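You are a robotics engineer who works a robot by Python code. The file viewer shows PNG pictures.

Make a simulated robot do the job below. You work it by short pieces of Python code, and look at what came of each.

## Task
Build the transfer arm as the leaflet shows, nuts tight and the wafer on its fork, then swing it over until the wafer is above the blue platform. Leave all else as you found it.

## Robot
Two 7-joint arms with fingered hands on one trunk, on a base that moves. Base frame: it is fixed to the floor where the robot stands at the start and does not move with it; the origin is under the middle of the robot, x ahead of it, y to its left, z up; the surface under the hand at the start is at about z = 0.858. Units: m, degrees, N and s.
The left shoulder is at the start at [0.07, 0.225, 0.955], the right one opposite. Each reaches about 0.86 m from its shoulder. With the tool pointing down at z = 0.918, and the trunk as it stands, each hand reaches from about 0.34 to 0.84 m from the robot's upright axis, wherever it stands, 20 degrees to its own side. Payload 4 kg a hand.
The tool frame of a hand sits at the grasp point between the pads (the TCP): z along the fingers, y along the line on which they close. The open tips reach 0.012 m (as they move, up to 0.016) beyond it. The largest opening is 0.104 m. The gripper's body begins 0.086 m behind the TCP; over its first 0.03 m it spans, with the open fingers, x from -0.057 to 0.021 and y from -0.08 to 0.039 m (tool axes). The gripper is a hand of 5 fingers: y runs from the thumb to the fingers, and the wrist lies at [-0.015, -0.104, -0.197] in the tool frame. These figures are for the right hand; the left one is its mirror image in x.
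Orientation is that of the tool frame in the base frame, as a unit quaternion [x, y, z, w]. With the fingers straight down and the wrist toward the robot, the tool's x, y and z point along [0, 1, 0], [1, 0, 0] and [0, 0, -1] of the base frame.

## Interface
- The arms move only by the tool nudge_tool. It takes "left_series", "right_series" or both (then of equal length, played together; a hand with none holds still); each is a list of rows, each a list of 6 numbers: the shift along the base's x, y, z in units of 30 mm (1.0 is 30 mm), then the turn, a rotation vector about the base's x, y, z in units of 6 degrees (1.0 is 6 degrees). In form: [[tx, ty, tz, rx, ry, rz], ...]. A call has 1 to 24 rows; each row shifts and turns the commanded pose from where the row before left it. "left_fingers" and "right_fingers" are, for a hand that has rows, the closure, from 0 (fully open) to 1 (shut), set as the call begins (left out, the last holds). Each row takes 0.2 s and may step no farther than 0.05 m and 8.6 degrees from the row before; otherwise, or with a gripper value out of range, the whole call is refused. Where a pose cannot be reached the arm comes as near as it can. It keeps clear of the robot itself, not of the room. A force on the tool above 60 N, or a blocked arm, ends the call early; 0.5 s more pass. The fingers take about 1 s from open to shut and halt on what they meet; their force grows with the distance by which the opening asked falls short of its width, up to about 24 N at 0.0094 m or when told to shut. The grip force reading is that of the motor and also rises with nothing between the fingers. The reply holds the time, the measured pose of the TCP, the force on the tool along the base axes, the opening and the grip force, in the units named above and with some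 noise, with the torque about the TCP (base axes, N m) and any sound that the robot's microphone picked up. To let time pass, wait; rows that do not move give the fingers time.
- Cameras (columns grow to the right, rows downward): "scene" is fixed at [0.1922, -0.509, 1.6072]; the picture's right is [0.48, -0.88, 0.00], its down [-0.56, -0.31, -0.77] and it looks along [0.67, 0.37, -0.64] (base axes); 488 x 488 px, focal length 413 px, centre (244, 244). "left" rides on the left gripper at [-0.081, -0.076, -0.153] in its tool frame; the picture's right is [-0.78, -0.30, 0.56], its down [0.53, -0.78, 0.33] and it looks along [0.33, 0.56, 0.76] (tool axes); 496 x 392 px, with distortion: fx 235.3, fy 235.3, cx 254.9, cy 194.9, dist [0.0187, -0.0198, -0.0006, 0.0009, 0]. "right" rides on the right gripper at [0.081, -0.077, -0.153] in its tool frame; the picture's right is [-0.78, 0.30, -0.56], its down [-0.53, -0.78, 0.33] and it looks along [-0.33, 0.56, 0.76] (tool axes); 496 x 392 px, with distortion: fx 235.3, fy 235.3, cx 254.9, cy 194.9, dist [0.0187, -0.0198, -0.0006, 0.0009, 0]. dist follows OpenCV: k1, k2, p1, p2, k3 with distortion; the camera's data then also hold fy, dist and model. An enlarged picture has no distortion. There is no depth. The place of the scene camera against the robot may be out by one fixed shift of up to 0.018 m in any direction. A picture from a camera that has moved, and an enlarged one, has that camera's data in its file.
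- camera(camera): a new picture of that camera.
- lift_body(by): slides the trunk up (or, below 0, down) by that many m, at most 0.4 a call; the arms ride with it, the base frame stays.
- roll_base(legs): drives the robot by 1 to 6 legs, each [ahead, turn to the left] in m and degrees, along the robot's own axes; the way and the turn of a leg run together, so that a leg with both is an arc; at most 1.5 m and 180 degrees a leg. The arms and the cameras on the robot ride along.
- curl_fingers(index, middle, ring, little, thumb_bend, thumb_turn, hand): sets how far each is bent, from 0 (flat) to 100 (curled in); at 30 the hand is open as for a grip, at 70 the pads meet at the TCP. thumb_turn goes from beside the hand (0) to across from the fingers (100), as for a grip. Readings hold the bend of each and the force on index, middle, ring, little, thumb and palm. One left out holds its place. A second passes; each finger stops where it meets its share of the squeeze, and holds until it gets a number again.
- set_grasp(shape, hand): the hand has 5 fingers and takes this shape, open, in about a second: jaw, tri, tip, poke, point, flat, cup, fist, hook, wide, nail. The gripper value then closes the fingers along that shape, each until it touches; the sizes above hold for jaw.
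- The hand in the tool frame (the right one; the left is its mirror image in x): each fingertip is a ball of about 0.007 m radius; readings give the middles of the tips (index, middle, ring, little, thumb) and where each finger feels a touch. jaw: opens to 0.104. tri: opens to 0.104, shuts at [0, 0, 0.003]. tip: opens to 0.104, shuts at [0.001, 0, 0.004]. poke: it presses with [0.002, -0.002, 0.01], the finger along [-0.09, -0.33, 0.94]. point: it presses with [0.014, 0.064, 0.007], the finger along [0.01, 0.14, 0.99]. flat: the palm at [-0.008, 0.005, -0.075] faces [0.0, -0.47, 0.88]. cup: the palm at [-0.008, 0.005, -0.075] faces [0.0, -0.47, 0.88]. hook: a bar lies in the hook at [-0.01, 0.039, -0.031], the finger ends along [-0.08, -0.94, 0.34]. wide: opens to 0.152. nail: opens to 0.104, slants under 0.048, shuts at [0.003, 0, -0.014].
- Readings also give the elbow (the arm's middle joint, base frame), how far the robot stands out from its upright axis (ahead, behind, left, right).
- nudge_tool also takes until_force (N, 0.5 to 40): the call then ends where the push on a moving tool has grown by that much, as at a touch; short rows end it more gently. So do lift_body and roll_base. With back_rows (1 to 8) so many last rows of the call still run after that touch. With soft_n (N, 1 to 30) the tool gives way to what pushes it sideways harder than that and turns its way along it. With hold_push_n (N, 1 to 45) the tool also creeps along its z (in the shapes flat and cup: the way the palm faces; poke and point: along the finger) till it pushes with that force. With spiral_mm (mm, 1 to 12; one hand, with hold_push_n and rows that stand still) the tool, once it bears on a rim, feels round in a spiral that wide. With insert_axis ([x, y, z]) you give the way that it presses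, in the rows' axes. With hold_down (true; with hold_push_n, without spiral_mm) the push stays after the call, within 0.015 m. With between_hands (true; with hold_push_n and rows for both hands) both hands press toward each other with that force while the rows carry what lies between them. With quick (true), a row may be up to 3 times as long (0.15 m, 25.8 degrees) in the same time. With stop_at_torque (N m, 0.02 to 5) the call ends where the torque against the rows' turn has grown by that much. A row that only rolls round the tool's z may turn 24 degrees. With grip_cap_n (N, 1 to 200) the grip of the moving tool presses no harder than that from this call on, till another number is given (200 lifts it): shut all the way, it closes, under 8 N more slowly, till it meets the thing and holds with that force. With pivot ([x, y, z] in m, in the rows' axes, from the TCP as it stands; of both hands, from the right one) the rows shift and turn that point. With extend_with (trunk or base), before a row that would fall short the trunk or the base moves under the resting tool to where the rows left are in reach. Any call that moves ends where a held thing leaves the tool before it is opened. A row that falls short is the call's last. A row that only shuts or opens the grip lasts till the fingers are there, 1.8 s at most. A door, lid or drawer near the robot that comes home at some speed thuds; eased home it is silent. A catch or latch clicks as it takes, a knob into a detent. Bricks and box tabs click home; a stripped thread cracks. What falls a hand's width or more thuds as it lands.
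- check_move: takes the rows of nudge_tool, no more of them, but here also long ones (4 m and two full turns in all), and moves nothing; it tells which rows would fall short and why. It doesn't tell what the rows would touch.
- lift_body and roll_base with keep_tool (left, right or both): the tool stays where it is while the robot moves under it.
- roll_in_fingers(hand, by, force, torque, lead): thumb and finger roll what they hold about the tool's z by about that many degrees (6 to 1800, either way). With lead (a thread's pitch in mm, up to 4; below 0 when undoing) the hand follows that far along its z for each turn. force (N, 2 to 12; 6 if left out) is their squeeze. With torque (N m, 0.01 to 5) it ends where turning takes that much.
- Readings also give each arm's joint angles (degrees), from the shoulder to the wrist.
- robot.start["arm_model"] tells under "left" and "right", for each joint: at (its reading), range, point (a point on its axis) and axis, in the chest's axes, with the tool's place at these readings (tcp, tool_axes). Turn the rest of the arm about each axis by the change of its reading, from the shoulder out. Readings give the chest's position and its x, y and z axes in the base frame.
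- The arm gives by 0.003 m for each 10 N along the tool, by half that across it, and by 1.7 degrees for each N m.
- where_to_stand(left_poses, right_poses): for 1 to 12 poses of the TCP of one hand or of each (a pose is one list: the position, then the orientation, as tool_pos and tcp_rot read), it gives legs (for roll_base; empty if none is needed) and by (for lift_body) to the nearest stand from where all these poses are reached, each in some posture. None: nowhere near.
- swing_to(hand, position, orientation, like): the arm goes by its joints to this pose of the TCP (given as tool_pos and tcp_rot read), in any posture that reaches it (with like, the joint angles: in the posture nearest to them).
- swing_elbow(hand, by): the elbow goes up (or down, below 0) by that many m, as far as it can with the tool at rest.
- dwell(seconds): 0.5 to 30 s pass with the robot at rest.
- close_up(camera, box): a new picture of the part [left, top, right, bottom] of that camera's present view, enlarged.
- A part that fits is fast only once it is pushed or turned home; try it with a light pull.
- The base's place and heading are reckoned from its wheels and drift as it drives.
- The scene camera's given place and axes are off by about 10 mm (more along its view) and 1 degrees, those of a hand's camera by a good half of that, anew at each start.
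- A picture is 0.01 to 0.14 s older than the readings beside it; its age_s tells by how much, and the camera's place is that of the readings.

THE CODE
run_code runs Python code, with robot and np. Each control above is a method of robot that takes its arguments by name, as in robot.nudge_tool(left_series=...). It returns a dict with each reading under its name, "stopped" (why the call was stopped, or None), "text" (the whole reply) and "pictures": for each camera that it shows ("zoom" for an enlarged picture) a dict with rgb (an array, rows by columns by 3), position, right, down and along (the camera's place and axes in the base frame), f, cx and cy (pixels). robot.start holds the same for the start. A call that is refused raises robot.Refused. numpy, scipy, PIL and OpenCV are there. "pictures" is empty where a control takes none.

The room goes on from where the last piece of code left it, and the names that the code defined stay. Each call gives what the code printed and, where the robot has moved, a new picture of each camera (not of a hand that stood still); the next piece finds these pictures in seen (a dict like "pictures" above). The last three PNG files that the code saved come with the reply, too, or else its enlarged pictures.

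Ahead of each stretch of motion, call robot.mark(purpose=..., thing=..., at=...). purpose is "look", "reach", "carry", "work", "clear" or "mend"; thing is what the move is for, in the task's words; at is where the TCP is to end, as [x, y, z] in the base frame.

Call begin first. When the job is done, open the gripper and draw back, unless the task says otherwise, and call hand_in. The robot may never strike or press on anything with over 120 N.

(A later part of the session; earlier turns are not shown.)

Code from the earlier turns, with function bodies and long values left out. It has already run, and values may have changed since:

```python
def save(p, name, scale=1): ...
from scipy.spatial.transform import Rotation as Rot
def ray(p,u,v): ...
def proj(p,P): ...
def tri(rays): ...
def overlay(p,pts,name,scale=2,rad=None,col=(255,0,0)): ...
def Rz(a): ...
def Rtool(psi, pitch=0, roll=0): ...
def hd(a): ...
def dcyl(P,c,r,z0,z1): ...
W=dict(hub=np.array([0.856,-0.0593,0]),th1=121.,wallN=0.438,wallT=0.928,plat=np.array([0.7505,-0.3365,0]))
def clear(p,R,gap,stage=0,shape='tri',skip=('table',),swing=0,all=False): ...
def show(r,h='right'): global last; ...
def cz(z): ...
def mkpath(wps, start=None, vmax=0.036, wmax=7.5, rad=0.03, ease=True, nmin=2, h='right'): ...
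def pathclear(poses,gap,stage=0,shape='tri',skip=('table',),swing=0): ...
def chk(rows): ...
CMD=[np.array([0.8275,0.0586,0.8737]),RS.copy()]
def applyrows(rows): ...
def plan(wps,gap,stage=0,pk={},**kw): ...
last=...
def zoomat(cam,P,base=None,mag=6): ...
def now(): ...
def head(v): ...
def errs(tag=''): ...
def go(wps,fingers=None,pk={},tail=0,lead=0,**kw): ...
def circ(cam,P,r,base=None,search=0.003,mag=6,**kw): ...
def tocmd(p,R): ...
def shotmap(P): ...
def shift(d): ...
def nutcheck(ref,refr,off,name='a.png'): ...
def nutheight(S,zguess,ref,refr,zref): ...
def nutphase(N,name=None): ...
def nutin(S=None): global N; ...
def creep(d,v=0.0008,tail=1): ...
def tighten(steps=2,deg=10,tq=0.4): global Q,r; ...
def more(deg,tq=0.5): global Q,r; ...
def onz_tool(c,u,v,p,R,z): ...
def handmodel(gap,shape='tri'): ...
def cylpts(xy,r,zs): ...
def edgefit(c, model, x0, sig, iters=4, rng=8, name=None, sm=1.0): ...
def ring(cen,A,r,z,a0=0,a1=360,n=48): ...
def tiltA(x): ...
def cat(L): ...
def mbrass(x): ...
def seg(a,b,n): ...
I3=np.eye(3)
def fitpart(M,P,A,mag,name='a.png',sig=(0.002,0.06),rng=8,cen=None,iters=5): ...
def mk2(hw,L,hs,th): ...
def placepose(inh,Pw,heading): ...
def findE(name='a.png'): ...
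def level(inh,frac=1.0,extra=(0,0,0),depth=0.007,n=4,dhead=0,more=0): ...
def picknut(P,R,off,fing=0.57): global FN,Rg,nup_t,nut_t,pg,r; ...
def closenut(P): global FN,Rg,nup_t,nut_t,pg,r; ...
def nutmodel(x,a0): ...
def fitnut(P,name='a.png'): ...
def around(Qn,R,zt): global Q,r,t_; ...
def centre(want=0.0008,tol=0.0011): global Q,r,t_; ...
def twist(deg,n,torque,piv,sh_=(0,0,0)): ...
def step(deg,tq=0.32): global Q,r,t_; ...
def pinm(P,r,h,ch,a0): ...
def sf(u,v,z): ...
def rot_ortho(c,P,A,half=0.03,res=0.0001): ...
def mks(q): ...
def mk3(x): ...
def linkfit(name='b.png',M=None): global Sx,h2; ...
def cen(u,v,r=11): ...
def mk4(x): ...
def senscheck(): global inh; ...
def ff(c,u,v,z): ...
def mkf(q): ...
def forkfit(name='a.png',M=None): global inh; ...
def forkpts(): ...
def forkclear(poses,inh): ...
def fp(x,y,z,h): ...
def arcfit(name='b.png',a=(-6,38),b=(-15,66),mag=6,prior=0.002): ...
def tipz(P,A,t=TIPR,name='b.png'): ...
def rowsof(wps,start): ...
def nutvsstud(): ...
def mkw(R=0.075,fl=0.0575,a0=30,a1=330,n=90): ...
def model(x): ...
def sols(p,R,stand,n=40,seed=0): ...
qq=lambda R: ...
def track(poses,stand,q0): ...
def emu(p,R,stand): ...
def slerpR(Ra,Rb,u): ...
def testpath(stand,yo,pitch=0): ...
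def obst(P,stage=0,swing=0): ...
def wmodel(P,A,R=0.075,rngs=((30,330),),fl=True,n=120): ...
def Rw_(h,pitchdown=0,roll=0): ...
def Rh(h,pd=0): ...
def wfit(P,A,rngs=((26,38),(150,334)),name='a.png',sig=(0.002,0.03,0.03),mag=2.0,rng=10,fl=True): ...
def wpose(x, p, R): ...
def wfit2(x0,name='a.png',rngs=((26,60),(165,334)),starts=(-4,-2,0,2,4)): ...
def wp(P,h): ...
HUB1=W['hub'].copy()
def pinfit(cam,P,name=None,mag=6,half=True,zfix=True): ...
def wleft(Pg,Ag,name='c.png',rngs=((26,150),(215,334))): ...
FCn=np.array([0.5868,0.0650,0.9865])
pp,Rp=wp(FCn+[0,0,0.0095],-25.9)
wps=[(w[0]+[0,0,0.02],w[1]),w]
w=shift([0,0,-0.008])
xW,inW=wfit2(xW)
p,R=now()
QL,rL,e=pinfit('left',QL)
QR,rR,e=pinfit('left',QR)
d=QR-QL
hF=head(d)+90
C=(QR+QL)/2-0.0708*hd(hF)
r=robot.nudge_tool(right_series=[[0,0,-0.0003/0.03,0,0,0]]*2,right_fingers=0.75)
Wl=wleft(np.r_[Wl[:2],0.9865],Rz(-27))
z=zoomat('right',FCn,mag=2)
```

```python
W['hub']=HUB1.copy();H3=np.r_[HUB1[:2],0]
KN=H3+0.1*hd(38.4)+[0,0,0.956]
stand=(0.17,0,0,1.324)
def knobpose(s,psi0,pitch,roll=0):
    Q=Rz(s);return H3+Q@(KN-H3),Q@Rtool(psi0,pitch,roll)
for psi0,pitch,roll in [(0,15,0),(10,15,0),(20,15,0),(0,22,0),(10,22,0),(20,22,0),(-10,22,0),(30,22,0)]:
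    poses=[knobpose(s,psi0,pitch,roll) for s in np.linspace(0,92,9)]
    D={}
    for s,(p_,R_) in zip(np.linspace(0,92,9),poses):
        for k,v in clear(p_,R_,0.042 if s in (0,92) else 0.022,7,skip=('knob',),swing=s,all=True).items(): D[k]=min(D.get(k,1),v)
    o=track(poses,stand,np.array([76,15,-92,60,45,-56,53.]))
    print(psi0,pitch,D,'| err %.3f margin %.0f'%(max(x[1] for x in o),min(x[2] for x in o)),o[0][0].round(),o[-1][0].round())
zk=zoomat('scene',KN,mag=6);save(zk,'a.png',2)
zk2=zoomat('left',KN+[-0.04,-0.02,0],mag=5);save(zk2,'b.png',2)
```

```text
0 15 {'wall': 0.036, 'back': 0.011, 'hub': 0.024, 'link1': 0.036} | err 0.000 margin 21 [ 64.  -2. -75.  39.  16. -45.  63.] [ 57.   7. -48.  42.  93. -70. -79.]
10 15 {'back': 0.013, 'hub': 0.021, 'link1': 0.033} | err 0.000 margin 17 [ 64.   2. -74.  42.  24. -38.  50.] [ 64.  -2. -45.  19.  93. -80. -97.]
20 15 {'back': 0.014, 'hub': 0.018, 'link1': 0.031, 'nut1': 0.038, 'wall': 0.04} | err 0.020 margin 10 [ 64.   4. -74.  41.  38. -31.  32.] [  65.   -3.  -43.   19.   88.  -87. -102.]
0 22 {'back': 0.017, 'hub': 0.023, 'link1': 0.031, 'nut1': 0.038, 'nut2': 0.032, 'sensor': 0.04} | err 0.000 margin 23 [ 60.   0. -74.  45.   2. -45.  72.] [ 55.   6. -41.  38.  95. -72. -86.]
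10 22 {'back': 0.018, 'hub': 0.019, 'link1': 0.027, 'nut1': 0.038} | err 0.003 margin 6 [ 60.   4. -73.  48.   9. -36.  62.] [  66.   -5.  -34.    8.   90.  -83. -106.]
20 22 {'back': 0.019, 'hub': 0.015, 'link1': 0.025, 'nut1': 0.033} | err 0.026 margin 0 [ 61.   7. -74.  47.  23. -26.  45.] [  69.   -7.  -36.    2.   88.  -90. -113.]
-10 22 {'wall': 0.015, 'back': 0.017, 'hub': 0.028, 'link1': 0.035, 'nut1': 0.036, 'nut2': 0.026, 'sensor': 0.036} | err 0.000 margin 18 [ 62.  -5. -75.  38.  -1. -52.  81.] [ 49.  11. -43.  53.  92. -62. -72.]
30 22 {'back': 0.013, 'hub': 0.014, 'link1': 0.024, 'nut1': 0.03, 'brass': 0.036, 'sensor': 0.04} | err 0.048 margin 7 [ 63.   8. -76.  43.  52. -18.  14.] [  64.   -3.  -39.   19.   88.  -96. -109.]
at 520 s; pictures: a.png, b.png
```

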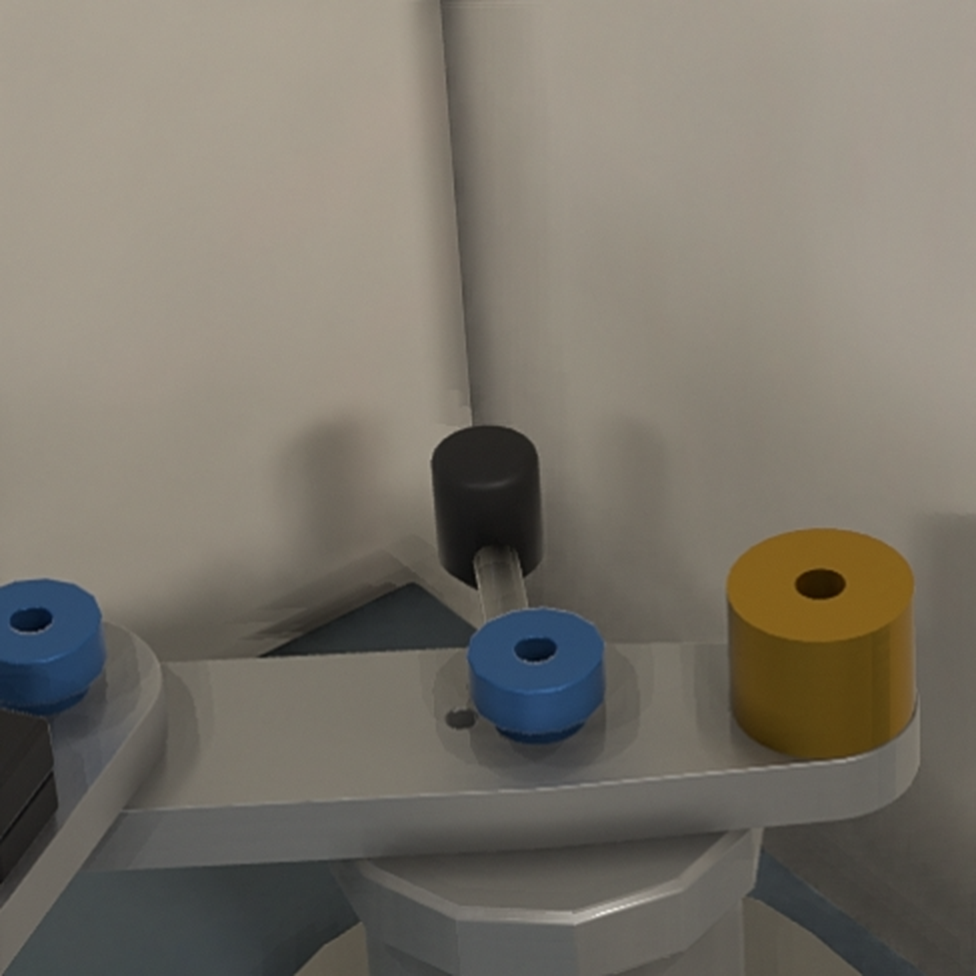

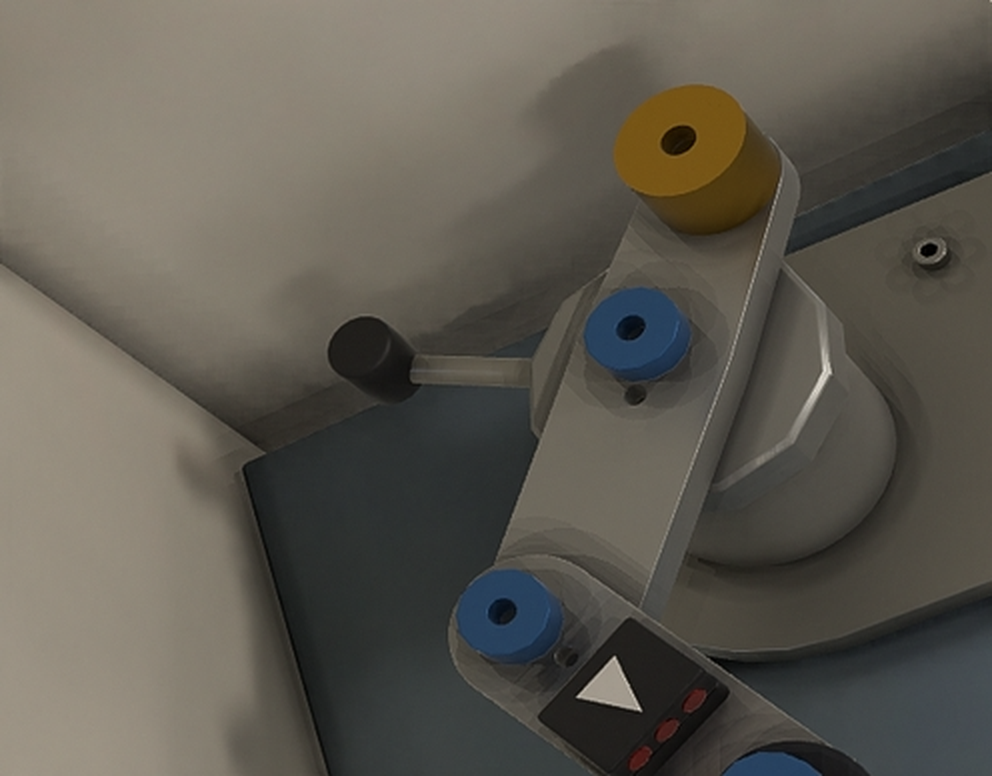

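```python
_obst2=obst
def obst(P,stage=0,swing=0):
    D=_obst2(P,stage,swing)
    if stage>=8:
        t1=W['th1']+swing;S=W['hub']+0.1*hd(t1)+0.1*hd(t1+68.2);D['wafer']=dcyl(P,S+0.1315*hd(t1+31.4),0.075,0.985,0.987)
    return D
W['hub']=HUB1+np.r_[0.003,0.0022,0][:len(HUB1)]
p0,R0=CMD[0].copy(),CMD[1].copy()
Rt_=Rz(12)@Rtool(-2,16);pt_=np.array([0.655,0.04,1.11])
wps=[(p0+0.052*hd(162),R0),(p0+0.055*hd(170)+[0,0,0.09],R0),(np.array([0.55,0.03,1.13]),slerpR(R0,Rt_,0.45)),(pt_,Rt_)]
pk=dict(vmax=0.025,wmax=8.2,rad=0.012)
print(np.degrees(Rot.from_matrix(Rt_@R0.T).as_rotvec()))
rows,poses=mkpath(wps,tuple(CMD),**pk);print(len(rows))
print([ (round(c_[0],3),c_[1]) for c_ in (clear(a,b,0.025,8,skip=()) for a,b in poses)])
print(chk(rowsof(wps,tuple(CMD))))
o=track(poses,(0.021,-0.0154,11.65,1.32),np.array(last['right_joint angles']));print([x[0].round() for x in o[::5]],o[-1][0].round(),max(x[1] for x in o))
```

```text
[132.4935  -0.0842 -87.7202]
27
[(0.008, 'wafer'), (0.016, 'wafer'), (0.024, 'wafer'), (0.027, 'fork'), (0.039, 'fork'), (0.053, 'fork'), (0.061, 'fork'), (0.063, 'fork'), (0.067, 'fork'), (0.072, 'fork'), (0.079, 'fork'), (0.087, 'fork'), (0.095, 'fork'), (0.104, 'fork'), (0.111, 'fork'), (0.114, 'fork'), (0.114, 'fork'), (0.114, 'fork'), (0.114, 'fork'), (0.113, 'fork'), (0.113, 'fork'), (0.113, 'fork'), (0.111, 'nut3'), (0.105, 'nut3'), (0.1, 'nut3'), (0.097, 'nut3'), (0.095, 'nut3')]
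every row is in reach
right fingertips at the last pose, as now bent (base frame): [[0.675, 0.054, 1.111], [0.678, 0.036, 1.111], [0.639, 0.013, 1.16], [0.638, 0.002, 1.167], [0.637, 0.038, 1.101]]
[array([ 24.,  -5., -64.,  89., -38., -97., -92.]), array([  13.,  -16.,  -56.,  101.,  -55., -100., -111.]), array([  22.,  -16.,  -47.,  106.,  -45., -105.,  -85.]), array([  33.,  -11.,  -37.,  109.,  -28., -109.,  -52.]), array([ 64.,  19., -65., 105.,  20., -99.,  26.]), array([ 76.,  29., -81., 102.,  28., -80.,  73.])] [ 74.  29. -79. 102.  27. -80.  75.] 4.211457493956245e-16
at 520 s; pictures: scene
```

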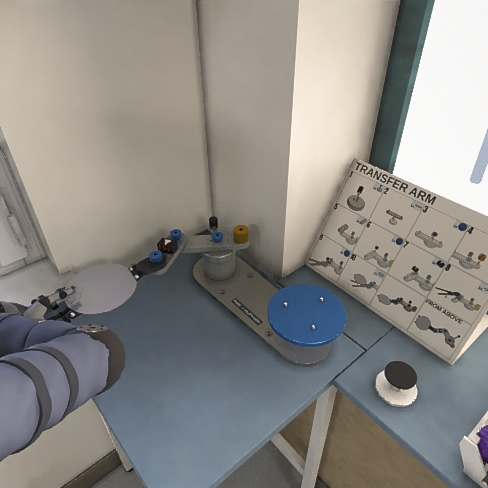

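```python
r=go([wps[0]],pk=dict(vmax=0.013))
robot.mark(purpose='reach',thing='swing knob',at=KN.round(4).tolist())
wps2=[(p0+0.055*hd(170)+[0,0,0.085],slerpR(R0,Rt_,0.04)),(np.array([0.55,0.03,1.13]),slerpR(R0,Rt_,0.45)),(pt_,Rt_)]
pk=dict(vmax=0.03,wmax=8.2,rad=0.015)
rows,poses=mkpath(wps2,tuple(CMD),**pk);print(len(rows),pathclear(poses,0.038,8,skip=()));t=chk(rows[:24]);print(t)
if t.startswith('every'):
    r=go(wps2,pk=pk,fingers=0.63)
    zs=zoomat('scene',FCn+[0.03,-0.01,0.0],mag=4);save(zs,'a.png',2)
```

```text
t 522.1 stopped None
  tool_pos [0.4858, 0.1087, 0.986];  tcp_rot [-0.369, 0.572, -0.555, 0.478];  contact_force [0.5, -0.7, 0.1];  moment [0.0, 0.01, -0.03];  finger_gap 0.025;  grasp_force 0.0;  finger forces [0.0, 0.0, 0.0, 0.1, 0.0, 0.0];  joint angles [45.8, -3.2, -93.0, 89.1, -8.7, -111.5, -65.4];  elbow [0.3569, -0.1366, 1.0965];
  > right joints allow a turn about the tool's z of: [160.0, -10.0]
  now [0.4869 0.1079 0.9874] now-cmd mm [ 2.6  1.1 -0.6] deg [-0.16  0.07 -0.09]
23 (0.0246, 'wafer', 0, 23)
every row is in reach
right fingertips at the last pose, as now bent (base frame): [[0.675, 0.054, 1.111], [0.678, 0.036, 1.111], [0.639, 0.013, 1.16], [0.638, 0.002, 1.166], [0.637, 0.038, 1.1]]
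t 527.0 stopped None
  tool_pos [0.6562, 0.0409, 1.1069];  tcp_rot [0.636, 0.759, 0.107, 0.09];  contact_force [-0.3, -1.0, -0.3];  moment [0.0, 0.0, 0.02];  finger_gap 0.0367;  grasp_force 0.1;  finger forces [0.0, 0.0, 0.1, 0.0, 0.0, 0.1];  joint angles [44.4, 12.5, -39.5, 101.9, 2.9, -88.2, 41.7];  elbow [0.3819, -0.231, 1.1066];
  > right joints allow a turn about the tool's z of: [70.0, -210.0]
  now [0.6566 0.0412 1.1078] now-cmd mm [ 1.6  1.2 -2.2] deg [-0.14 -0.02  0.05]
at 527 s; pictures: scene, right, a.png
```

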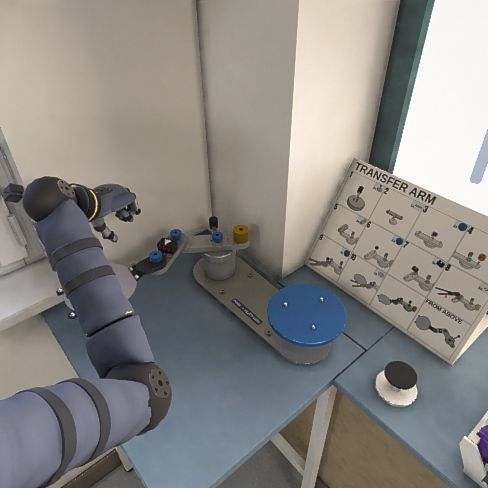

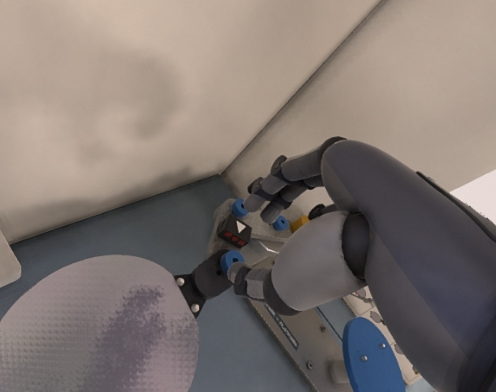

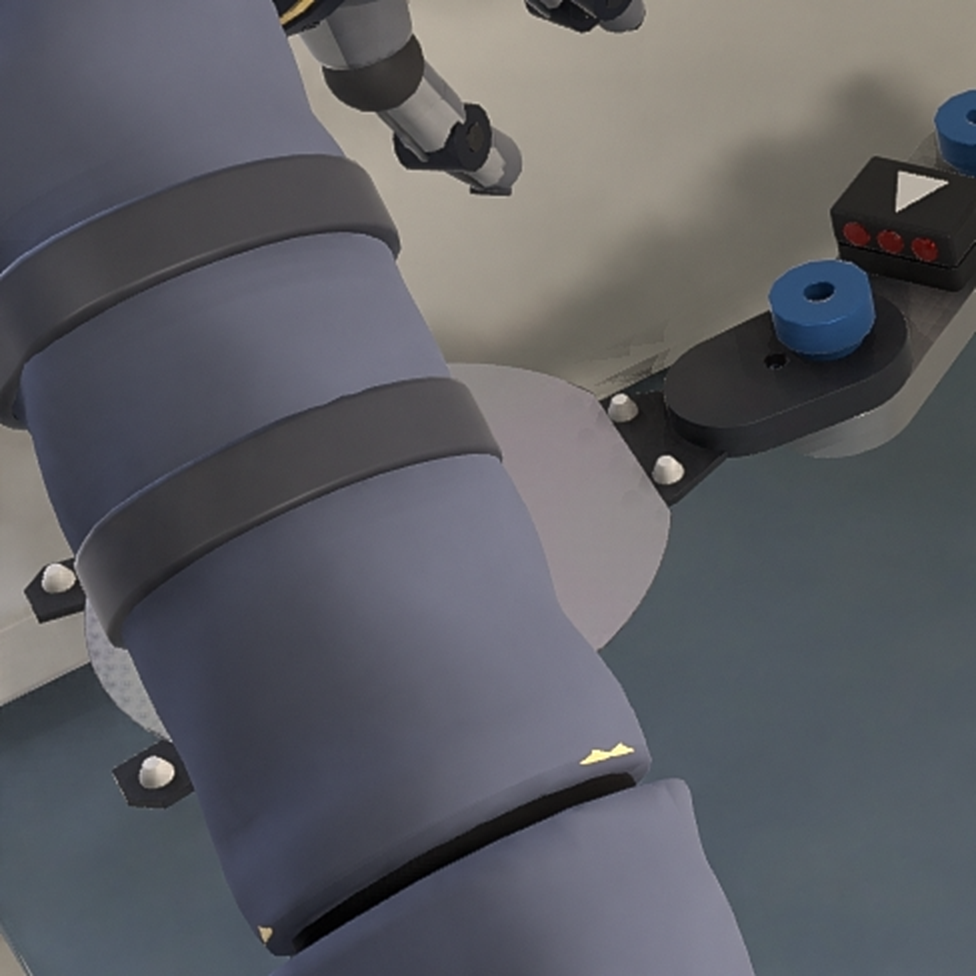

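```python
z=zoomat('right',np.array([0.652,0.034,0.987]),mag=6);save(z,'a.png',2)
print(robot.mark(purpose='reach',thing='swing knob',at=KN.round(4).tolist()))
r=robot.roll_base(legs=[[0.15,-11.7]]);show(r);print(r['text'].split('robot x')[1])
EPOCH=3;CMD[:]=now()
W['hub']=HUB1.copy()
b=robot.camera(camera='right')['pictures']['right'];b['cam']='right'
LMK={'hubnut':(np.r_[HUB1[:2],0.9876],0.00425,1),'elbownut':(np.array([0.8008,0.0232,1.001]),0.00425,1),'wristnut':(np.array([0.7028,0.005,1.0124]),0.00425,1),'brass':(np.array([0.8865,-0.1095,0.9995]),0.005,1)}
overlay(cz(b),[v[0] for v in LMK.values()]+[KN+[0,0,0.0075]],'b.png',rad=0.004)
```

```text
{'pictures': {}}
t 529.0 stopped None
  tool_pos [0.7998, -0.0811, 1.1082];  tcp_rot [0.714, 0.686, 0.098, 0.101];  contact_force [0.5, 0.0, 0.4];  moment [0.03, 0.01, 0.02];  finger_gap 0.0367;  grasp_force 0.0;  finger forces [0.1, 0.1, 0.1, 0.0, 0.0, 0.0];  joint angles [44.2, 12.5, -39.4, 102.1, 2.9, -88.0, 41.7];  elbow [0.4751, -0.2875, 1.1013];
, y, heading: [0.1698, -0.0017, -0.6]
stands out: [0.684, 0.27, 0.308, 0.354]
chest position: [0.1682, -0.0011, 1.3236]
chest axes: [[0.9999, -0.0125, -0.0004], [0.0125, 0.9999, 0.0002], [0.0004, -0.0002, 1.0]]
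at 529 s; pictures: scene, right, left, a.png, b.png
```

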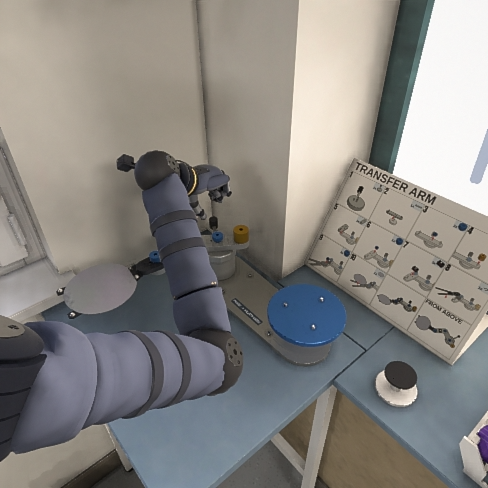

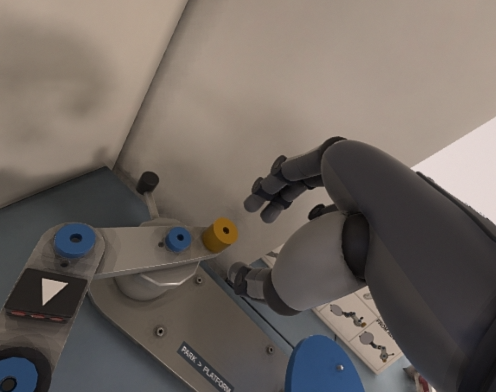

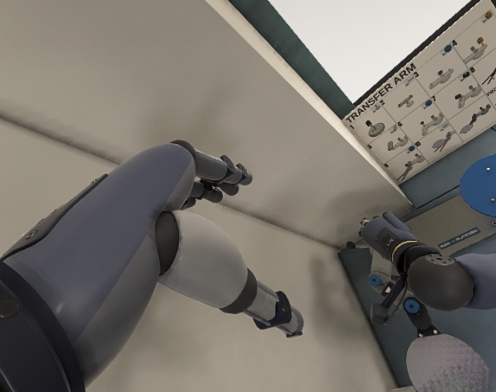

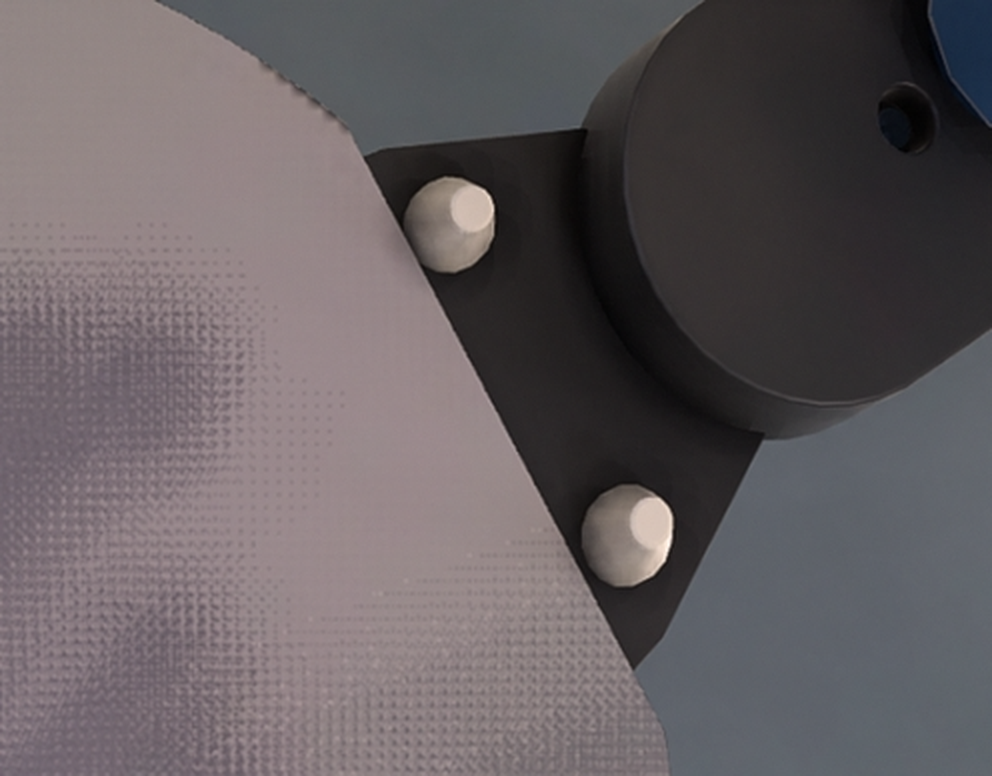

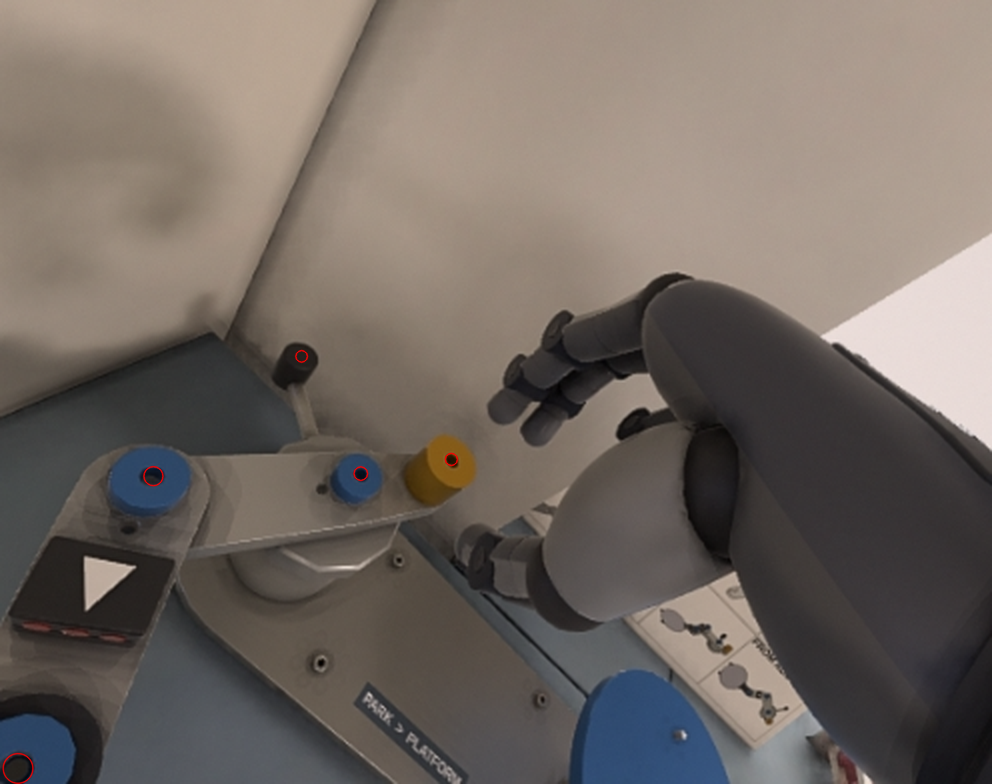

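```python
for k,(P,rr,sg) in LMK.items():
    try:
        Q,r_,vis,_,_=circ('right',P,rr,sign=sg,rtol=0.2);print(k,Q,((Q-P)*1000).round(1))
    except Exception as e: print(k,'n/a')
def knobfit(P,name='a.png',mag=6,top=(90,270)):
    z=zoomat('right',P-[0,0,0.012],mag=mag);c=cz(z);a0=head(c['position']-P)
    def m(x):
        C=np.r_[x[:2],P[2]];L=[ring(C,I3,x[2]-0.0006,-0.0005,a0+top[0],a0+top[1],30)]
        for s in (1,-1):
            q=C+x[2]*hd(a0+s*88);L.append(seg(q-[0,0,0.003],q-[0,0,0.026],12))
        return cat(L)
    x,sd,e=edgefit(c,m,[P[0],P[1],0.0116],[.002,.002,.0003],iters=6,rng=14,name=name);Q=np.r_[x[:2],P[2]];print('knob',Q,x[2],'err %.2f'%e,'r from hub',np.linalg.norm((Q-H3)[:2]),head(Q-H3));return Q,ray(c,*proj(c,Q))
KT,kr0=knobfit(np.r_[KN[:2],0.9635],'b.png')
Rk=Rtool(-2,16);KG=np.r_[KT[:2],0.956]
wps=[(KG+[-0.03,-0.012,0.09],Rk),(KG+[-0.003,0,0.032],Rk)]
pk=dict(vmax=0.03,wmax=4)
plan(wps,0.037,8,pk=pk,skip=())
print(clear(KG,Rk,0.037,8,skip=(),all=True))
arc=[(H3+Rz(s)@(KG-H3),Rz(s)@Rk) for s in (15,30,45,60,75,93)]
print(chk(rowsof(wps+[(KG,Rk)]+arc+[(arc[-1][0]+[0,0,0.1],arc[-1][1])],tuple(CMD))))
```

```text
hubnut [ 0.8535 -0.0605  0.9876] [-1.2  0.   0. ]
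elbownut [0.8001 0.0237 1.001 ] [-0.7  0.5  0. ]
wristnut [0.7018 0.005  1.0124] [-1.  0.  0.]
brass [ 0.8851 -0.1101  0.9995] [-1.4 -0.6  0. ]
knob [0.9334 0.0018 0.9635] 0.011935344406889025 err 0.23 r from hub 0.10041118362838723 38.36778938909838
(0.0136, 'knob', 8, 9) every row is in reach
 9
{'wall': 0.031, 'back': 0.012, 'hub': 0.027, 'knob': 0.002, 'link1': 0.037}
every row is in reach
right fingertips at the last pose, as now bent (base frame): [[0.778, 0.041, 1.059], [0.796, 0.042, 1.059], [0.813, -0.006, 1.107], [0.824, -0.009, 1.113], [0.788, -0.01, 1.046]]
at 529 s; pictures: scene, b.png
```

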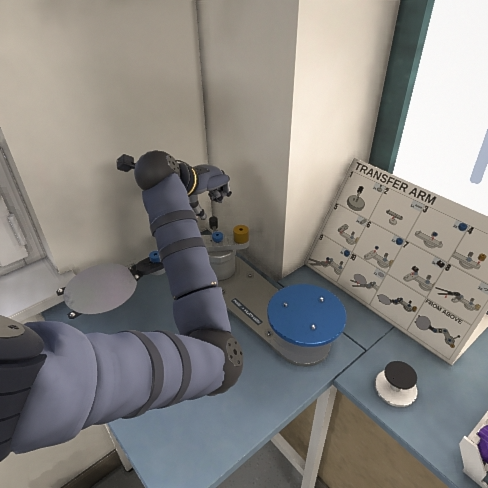

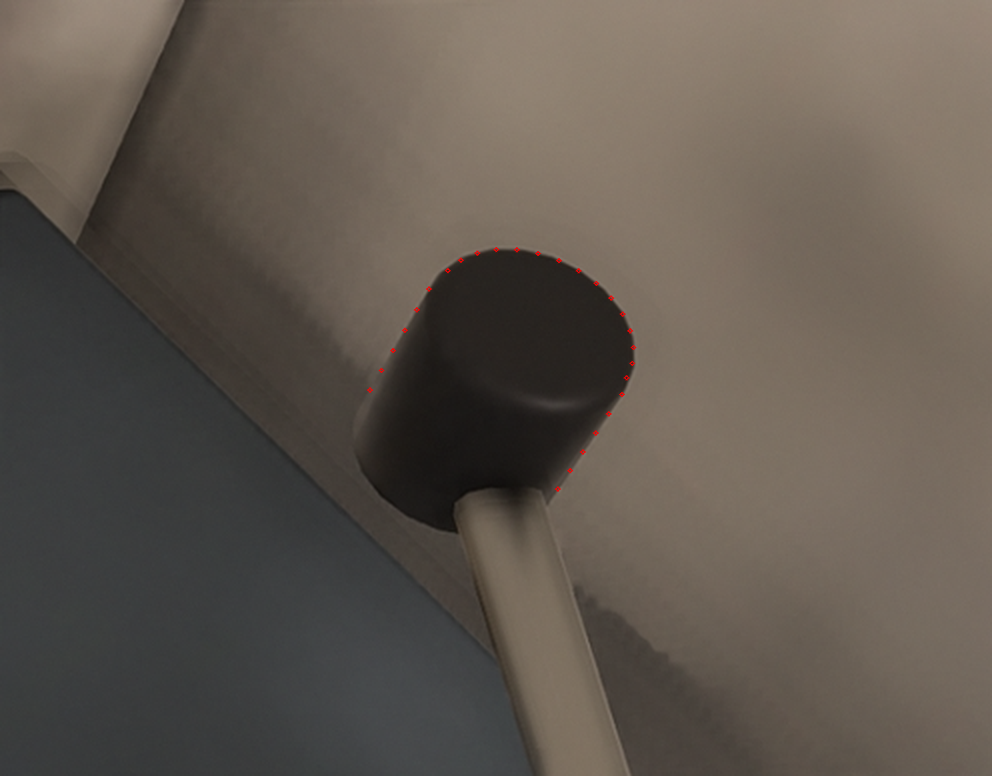

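```python
r=go(wps,pk=pk,tail=1)
KT,kr1=knobfit(KT,'a.png');print(tri([kr0,kr1]))
for k,(P,rr,sg) in LMK.items():
    try:
        Q,r_,vis,_,_=circ('right',P,rr,sign=sg,rtol=0.2);print(k,Q,((Q-P)*1000).round(1))
    except Exception as e: print(k,'n/a')
```

```text
t 531.6 stopped None
  tool_pos [0.9292, 0.001, 0.9867];  tcp_rot [0.711, 0.689, 0.095, 0.1];  contact_force [-0.4, 0.2, 0.1];  moment [0.05, -0.06, 0.01];  finger_gap 0.0367;  grasp_force 0.1;  finger forces [0.1, 0.0, 0.0, 0.0, 0.0, 0.0];  joint angles [58.8, -3.8, -55.8, 45.2, 2.9, -52.5, 54.6];  elbow [0.5223, -0.1921, 1.1646];
  > right joints allow a turn about the tool's z of: [30.0, -50.0]
  now [0.9293 0.0011 0.9872] now-cmd mm [-1.1 -0.8 -0.8] deg [-0.17  0.16  0.19]
knob [0.9338 0.0009 0.9635] 0.011935532212878332 err 0.27 r from hub 0.1001432655654264 37.788684580511564
(array([0.9325, 0.0018, 0.9649]), [0.00023690181748586026, 0.00023690181748583952])
hubnut [ 0.8546 -0.06    0.9876] [-0.1  0.5  0. ]
elbownut n/a
wristnut n/a
brass [ 0.8858 -0.1109  0.9995] [-0.7 -1.4  0. ]
at 532 s; pictures: scene, right, a.png
```

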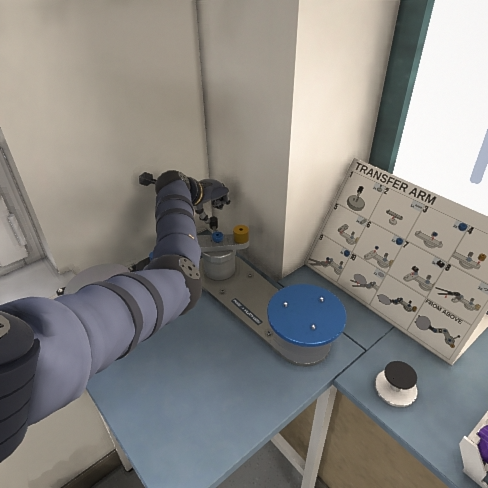

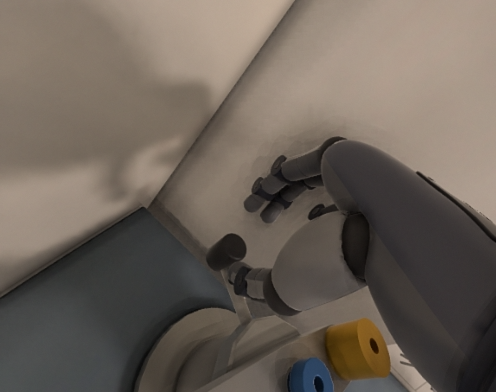

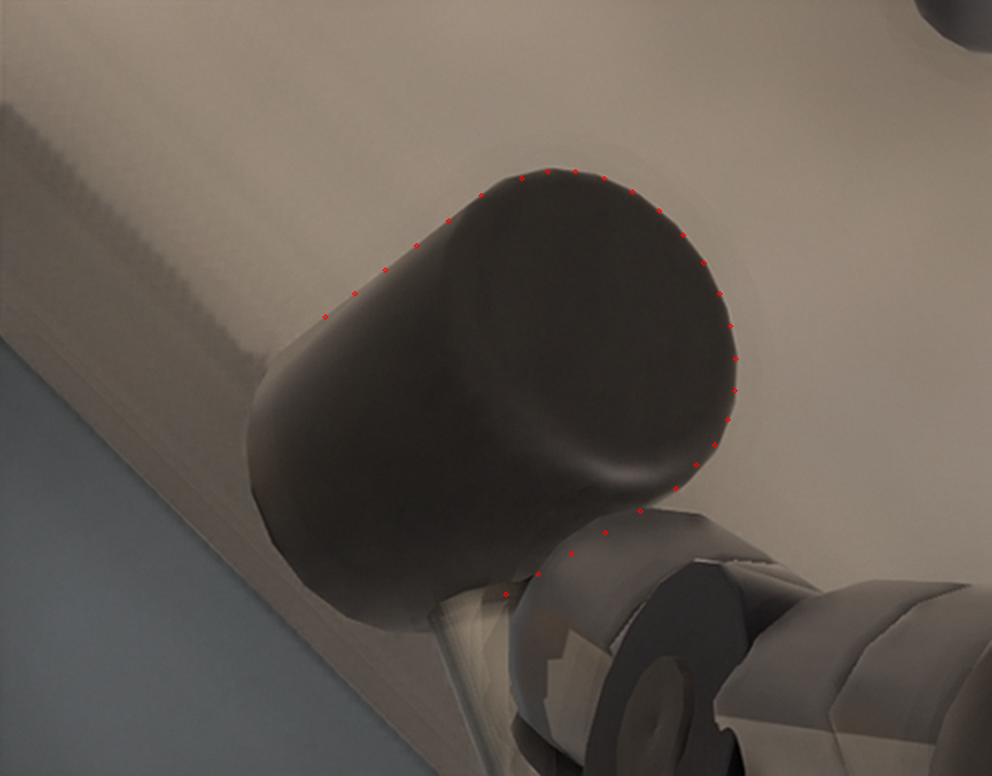

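```python
KT=np.array([0.9331,0.0014,0.9642]);H3=np.array([0.8543,-0.0603,0])
w=tocmd(np.r_[KT[:2],0.9565],Rk);w=(w[0]-[0.0005,0.0003,0.0003],w[1])
r=go([(w[0]+[0,0,0.017],w[1]),w],pk=dict(vmax=0.008),until_force=4)
KT2,_=knobfit(KT,'a.png',top=(100,250));p,R=now();t_=R.T@(np.r_[KT2[:2],p[2]-0.003]-p);print(t_)
if not r['stopped'] and abs(t_[0])<0.0025:
    r=robot.nudge_tool(right_series=[[0]*6]*3,right_fingers=1.0,grip_cap_n=16);show(r);print(r['right_fingertips'],r['right_touch']);errs()
    z=zoomat('right',KT,mag=4);save(z,'b.png',2)
```

```text
t 533.4 stopped None
  tool_pos [0.9341, 0.001, 0.9557];  tcp_rot [0.714, 0.686, 0.099, 0.101];  contact_force [0.1, -0.3, 0.9];  moment [-0.05, -0.02, 0.0];  finger_gap 0.0367;  grasp_force 0.1;  finger forces [0.0, 0.1, 0.0, 0.0, 0.1, 0.1];  joint angles [62.1, -4.8, -69.2, 36.7, 8.7, -45.7, 64.0];  elbow [0.5299, -0.1862, 1.1787];
  > right joints allow a turn about the tool's z of: [20.0, -30.0]
  now [0.9331 0.001  0.956 ] now-cmd mm [-0.7 -0.8 -1. ] deg [-0.11 -0.06 -0.14]
knob [0.9325 0.0002 0.9642] 0.01191203321327241 err 0.26 r from hub 0.09886504111930212 37.75072049222841
[-0.0008 -0.0014  0.0027]
t 535.8 stopped None
  tool_pos [0.9345, 0.0011, 0.9556];  tcp_rot [0.714, 0.686, 0.098, 0.1];  contact_force [1.7, -2.4, 0.1];  moment [-0.04, 0.07, 0.02];  finger_gap 0.0154;  grasp_force 16.4;  finger forces [6.4, 8.2, 0.0, 0.1, 13.5, 0.0];  joint angles [62.2, -4.9, -69.1, 36.4, 8.9, -45.7, 63.7];  elbow [0.5291, -0.1835, 1.1757];
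  > right joints allow a turn about the tool's z of: [20.0, -30.0]
[[0.0094, 0.0113, 0.0035], [-0.0089, 0.0119, 0.0043], [-0.0257, -0.0063, -0.0637], [-0.036, -0.0061, -0.0691], [0.001, -0.0201, 0.0018]] [[0.0063, 0.0077, 0.0033], [-0.0066, 0.0075, 0.0029], None, None, [-0.0003, -0.0153, 0.0038]]
  now [0.9346 0.0022 0.9561] now-cmd mm [ 0.8  0.4 -0.9] deg [-0.02  0.09 -0.08]
at 536 s; pictures: scene, right, a.png, b.png
```

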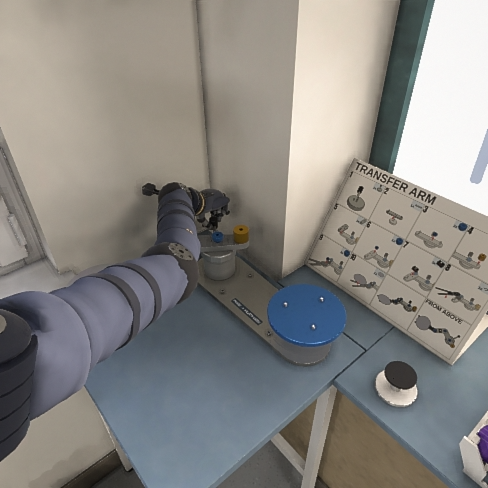

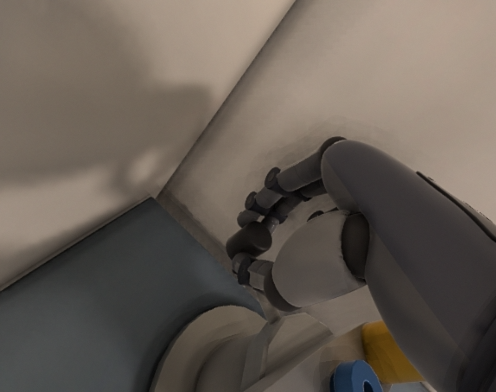

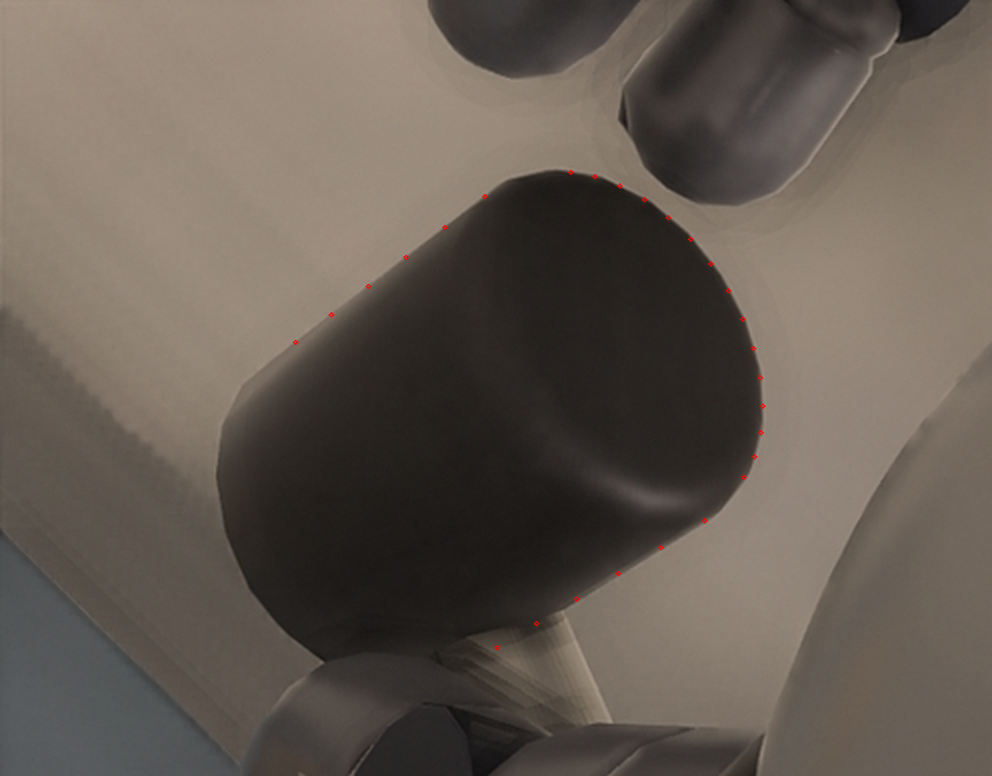

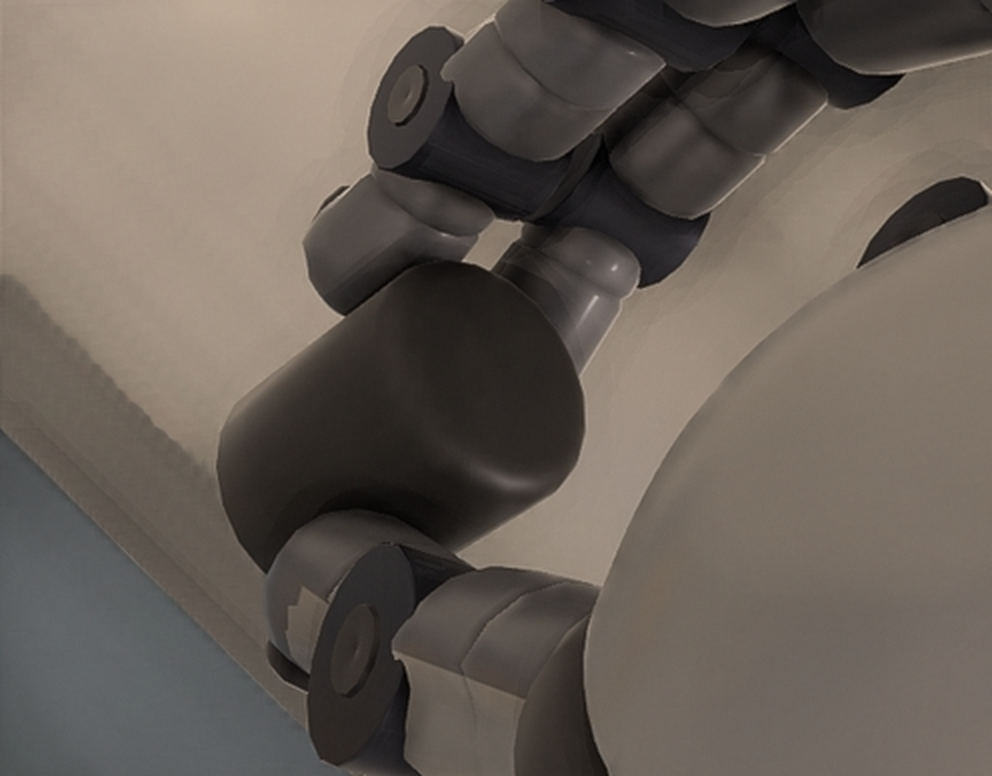

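```python
pk0=np.array([0.9338,0.0015,0.956]);SW=0.0
def swing(steps,**kw):
    global SW,r
    rows=[];s=SW
    for d in steps:
        dp=(Rz(s+d)-Rz(s))@(pk0-H3);rows.append(np.r_[dp/0.03,0,0,d/6].round(6).tolist());s+=d
    r=robot.nudge_tool(right_series=rows,**kw);show(r)
    if r['stopped']:
        CMD[:]=now();SW=head(now()[1][:,1])+2.2
    else: applyrows(rows);SW=s
    errs();p,R=now();u=(p-H3)*[1,1,0];u/=np.linalg.norm(u);F=np.array(r['right_contact_force']);print('SW',SW,'F radial %.1f tangential %.1f'%(F@u,F@np.cross([0,0,1],u)),r['right_fingertips'][4])
robot.mark(purpose='work',thing='transfer arm (swing knob)',at=(H3+Rz(93)@(pk0-H3)).round(4).tolist())
swing([0.4,0.8,1.2,1.6,2,2,1.6,1.0,0.4],until_force=12)
zs=zoomat('scene',np.array([0.62,0.0,0.987]),mag=2.5);save(zs,'a.png',2)
```

```text
t 537.9 stopped None
  tool_pos [0.92, 0.0149, 0.9561];  tcp_rot [0.644, 0.752, 0.107, 0.091];  contact_force [1.2, -2.0, 0.0];  moment [-0.04, 0.06, 0.03];  finger_gap 0.0144;  grasp_force 15.9;  finger forces [7.1, 9.7, 0.0, 0.0, 13.5, 0.1];  joint angles [63.9, 1.0, -78.1, 45.1, 19.8, -40.3, 58.4];  elbow [0.5327, -0.2148, 1.1836];
  > right joints allow a turn about the tool's z of: [40.0, -20.0]
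  now [0.9202 0.0152 0.956 ] now-cmd mm [-0.3 -0.7 -1. ] deg [-0.18  0.05  0.05]
SW 11.0 F radial -0.7 tangential -2.2 [-0.0017, -0.0209, 0.002]
at 538 s; pictures: scene, right, a.png
```

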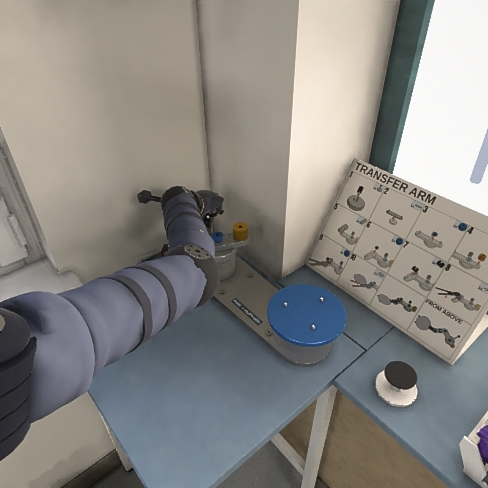

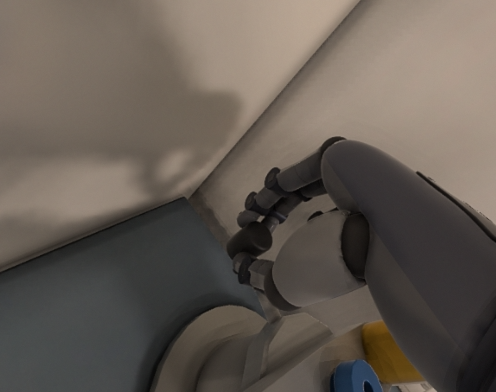

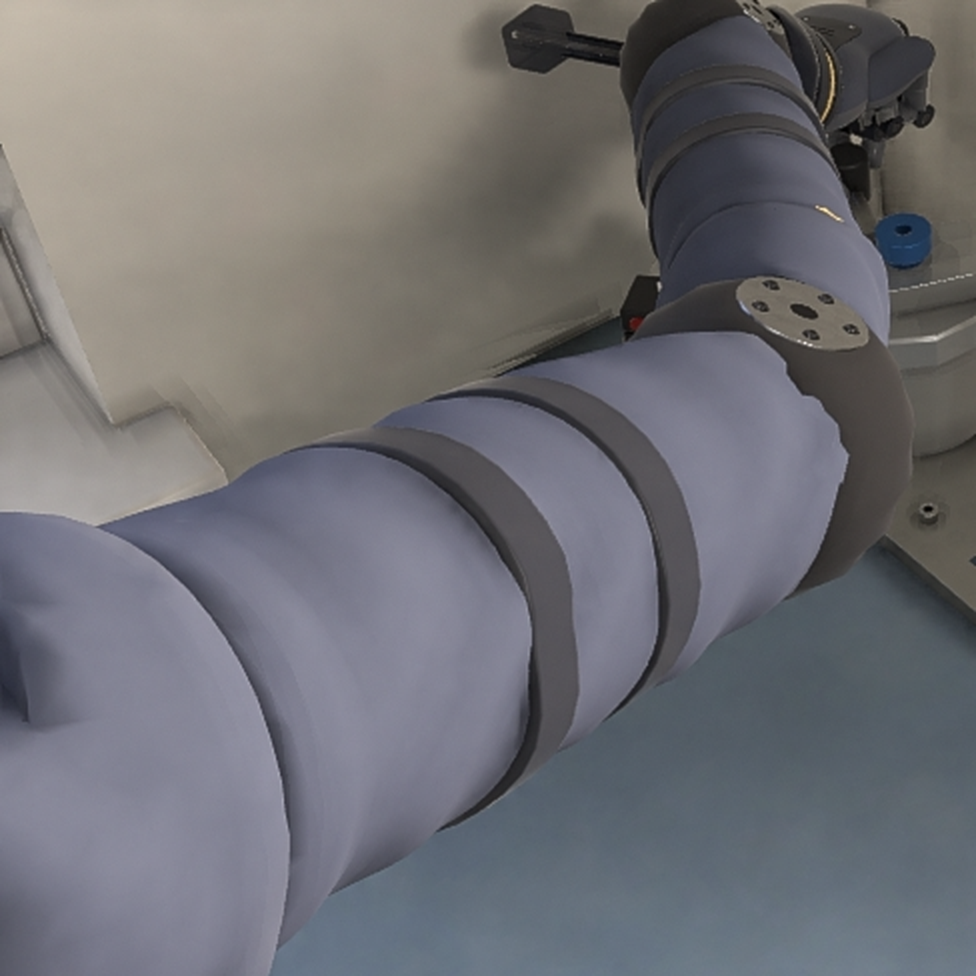

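```python
WC0=np.array([0.5848,0.0621,0.9865])
zl=zoomat('left',H3+Rz(11)@(WC0-H3),mag=4);save(zl,'b.png',2)
st_=np.r_[0.8,1.8,2.8,np.full(17,3.7),3.0,2.2,1.4,0.6];st_*=(87-SW)/st_.sum();print(st_.round(2))
rows=[np.r_[(Rz(SW+st_[:i+1].sum())-Rz(SW+st_[:i].sum()))@(pk0-H3)/0.03,0,0,d/6].tolist() for i,d in enumerate(st_)];t=chk(rows);print(t)
if t.startswith('every'):
    swing(st_,until_force=8)
    zs=zoomat('scene',np.array([0.735,-0.30,0.98]),mag=3);save(zs,'a.png',2)
```

```text
[0.81 1.81 2.82 3.72 3.72 3.72 3.72 3.72 3.72 3.72 3.72 3.72 3.72 3.72 3.72 3.72 3.72 3.72 3.72 3.72 3.02 2.21 1.41 0.6 ]
every row is in reach
right fingertips at the last pose, as now bent (base frame): [[0.788, 0.035, 0.956], [0.806, 0.035, 0.956], [0.819, -0.002, 1.018], [0.83, -0.006, 1.023], [0.795, 0.004, 0.949]]
t 544.1 stopped None
  tool_pos [0.7968, 0.0231, 0.9561];  tcp_rot [0.046, 0.989, 0.141, 0.006];  contact_force [1.3, -0.1, -1.3];  moment [-0.07, 0.03, -0.06];  finger_gap 0.0147;  grasp_force 15.9;  finger forces [7.6, 12.2, 0.0, 0.0, 14.5, 0.0];  joint angles [62.9, 11.4, -71.7, 45.6, 114.0, -54.7, -74.7];  elbow [0.5285, -0.2767, 1.1792];
  > right joints allow a turn about the tool's z of: [30.0, -20.0]
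  now [0.7978 0.0224 0.9566] now-cmd mm [ 1.1 -0.2 -0.4] deg [-0.1  -0.2  -0.08]
SW 87.00000000000001 F radial -0.8 tangential -1.0 [0.0, -0.0202, 0.0021]
at 544 s; pictures: scene, right, b.png, a.png
```

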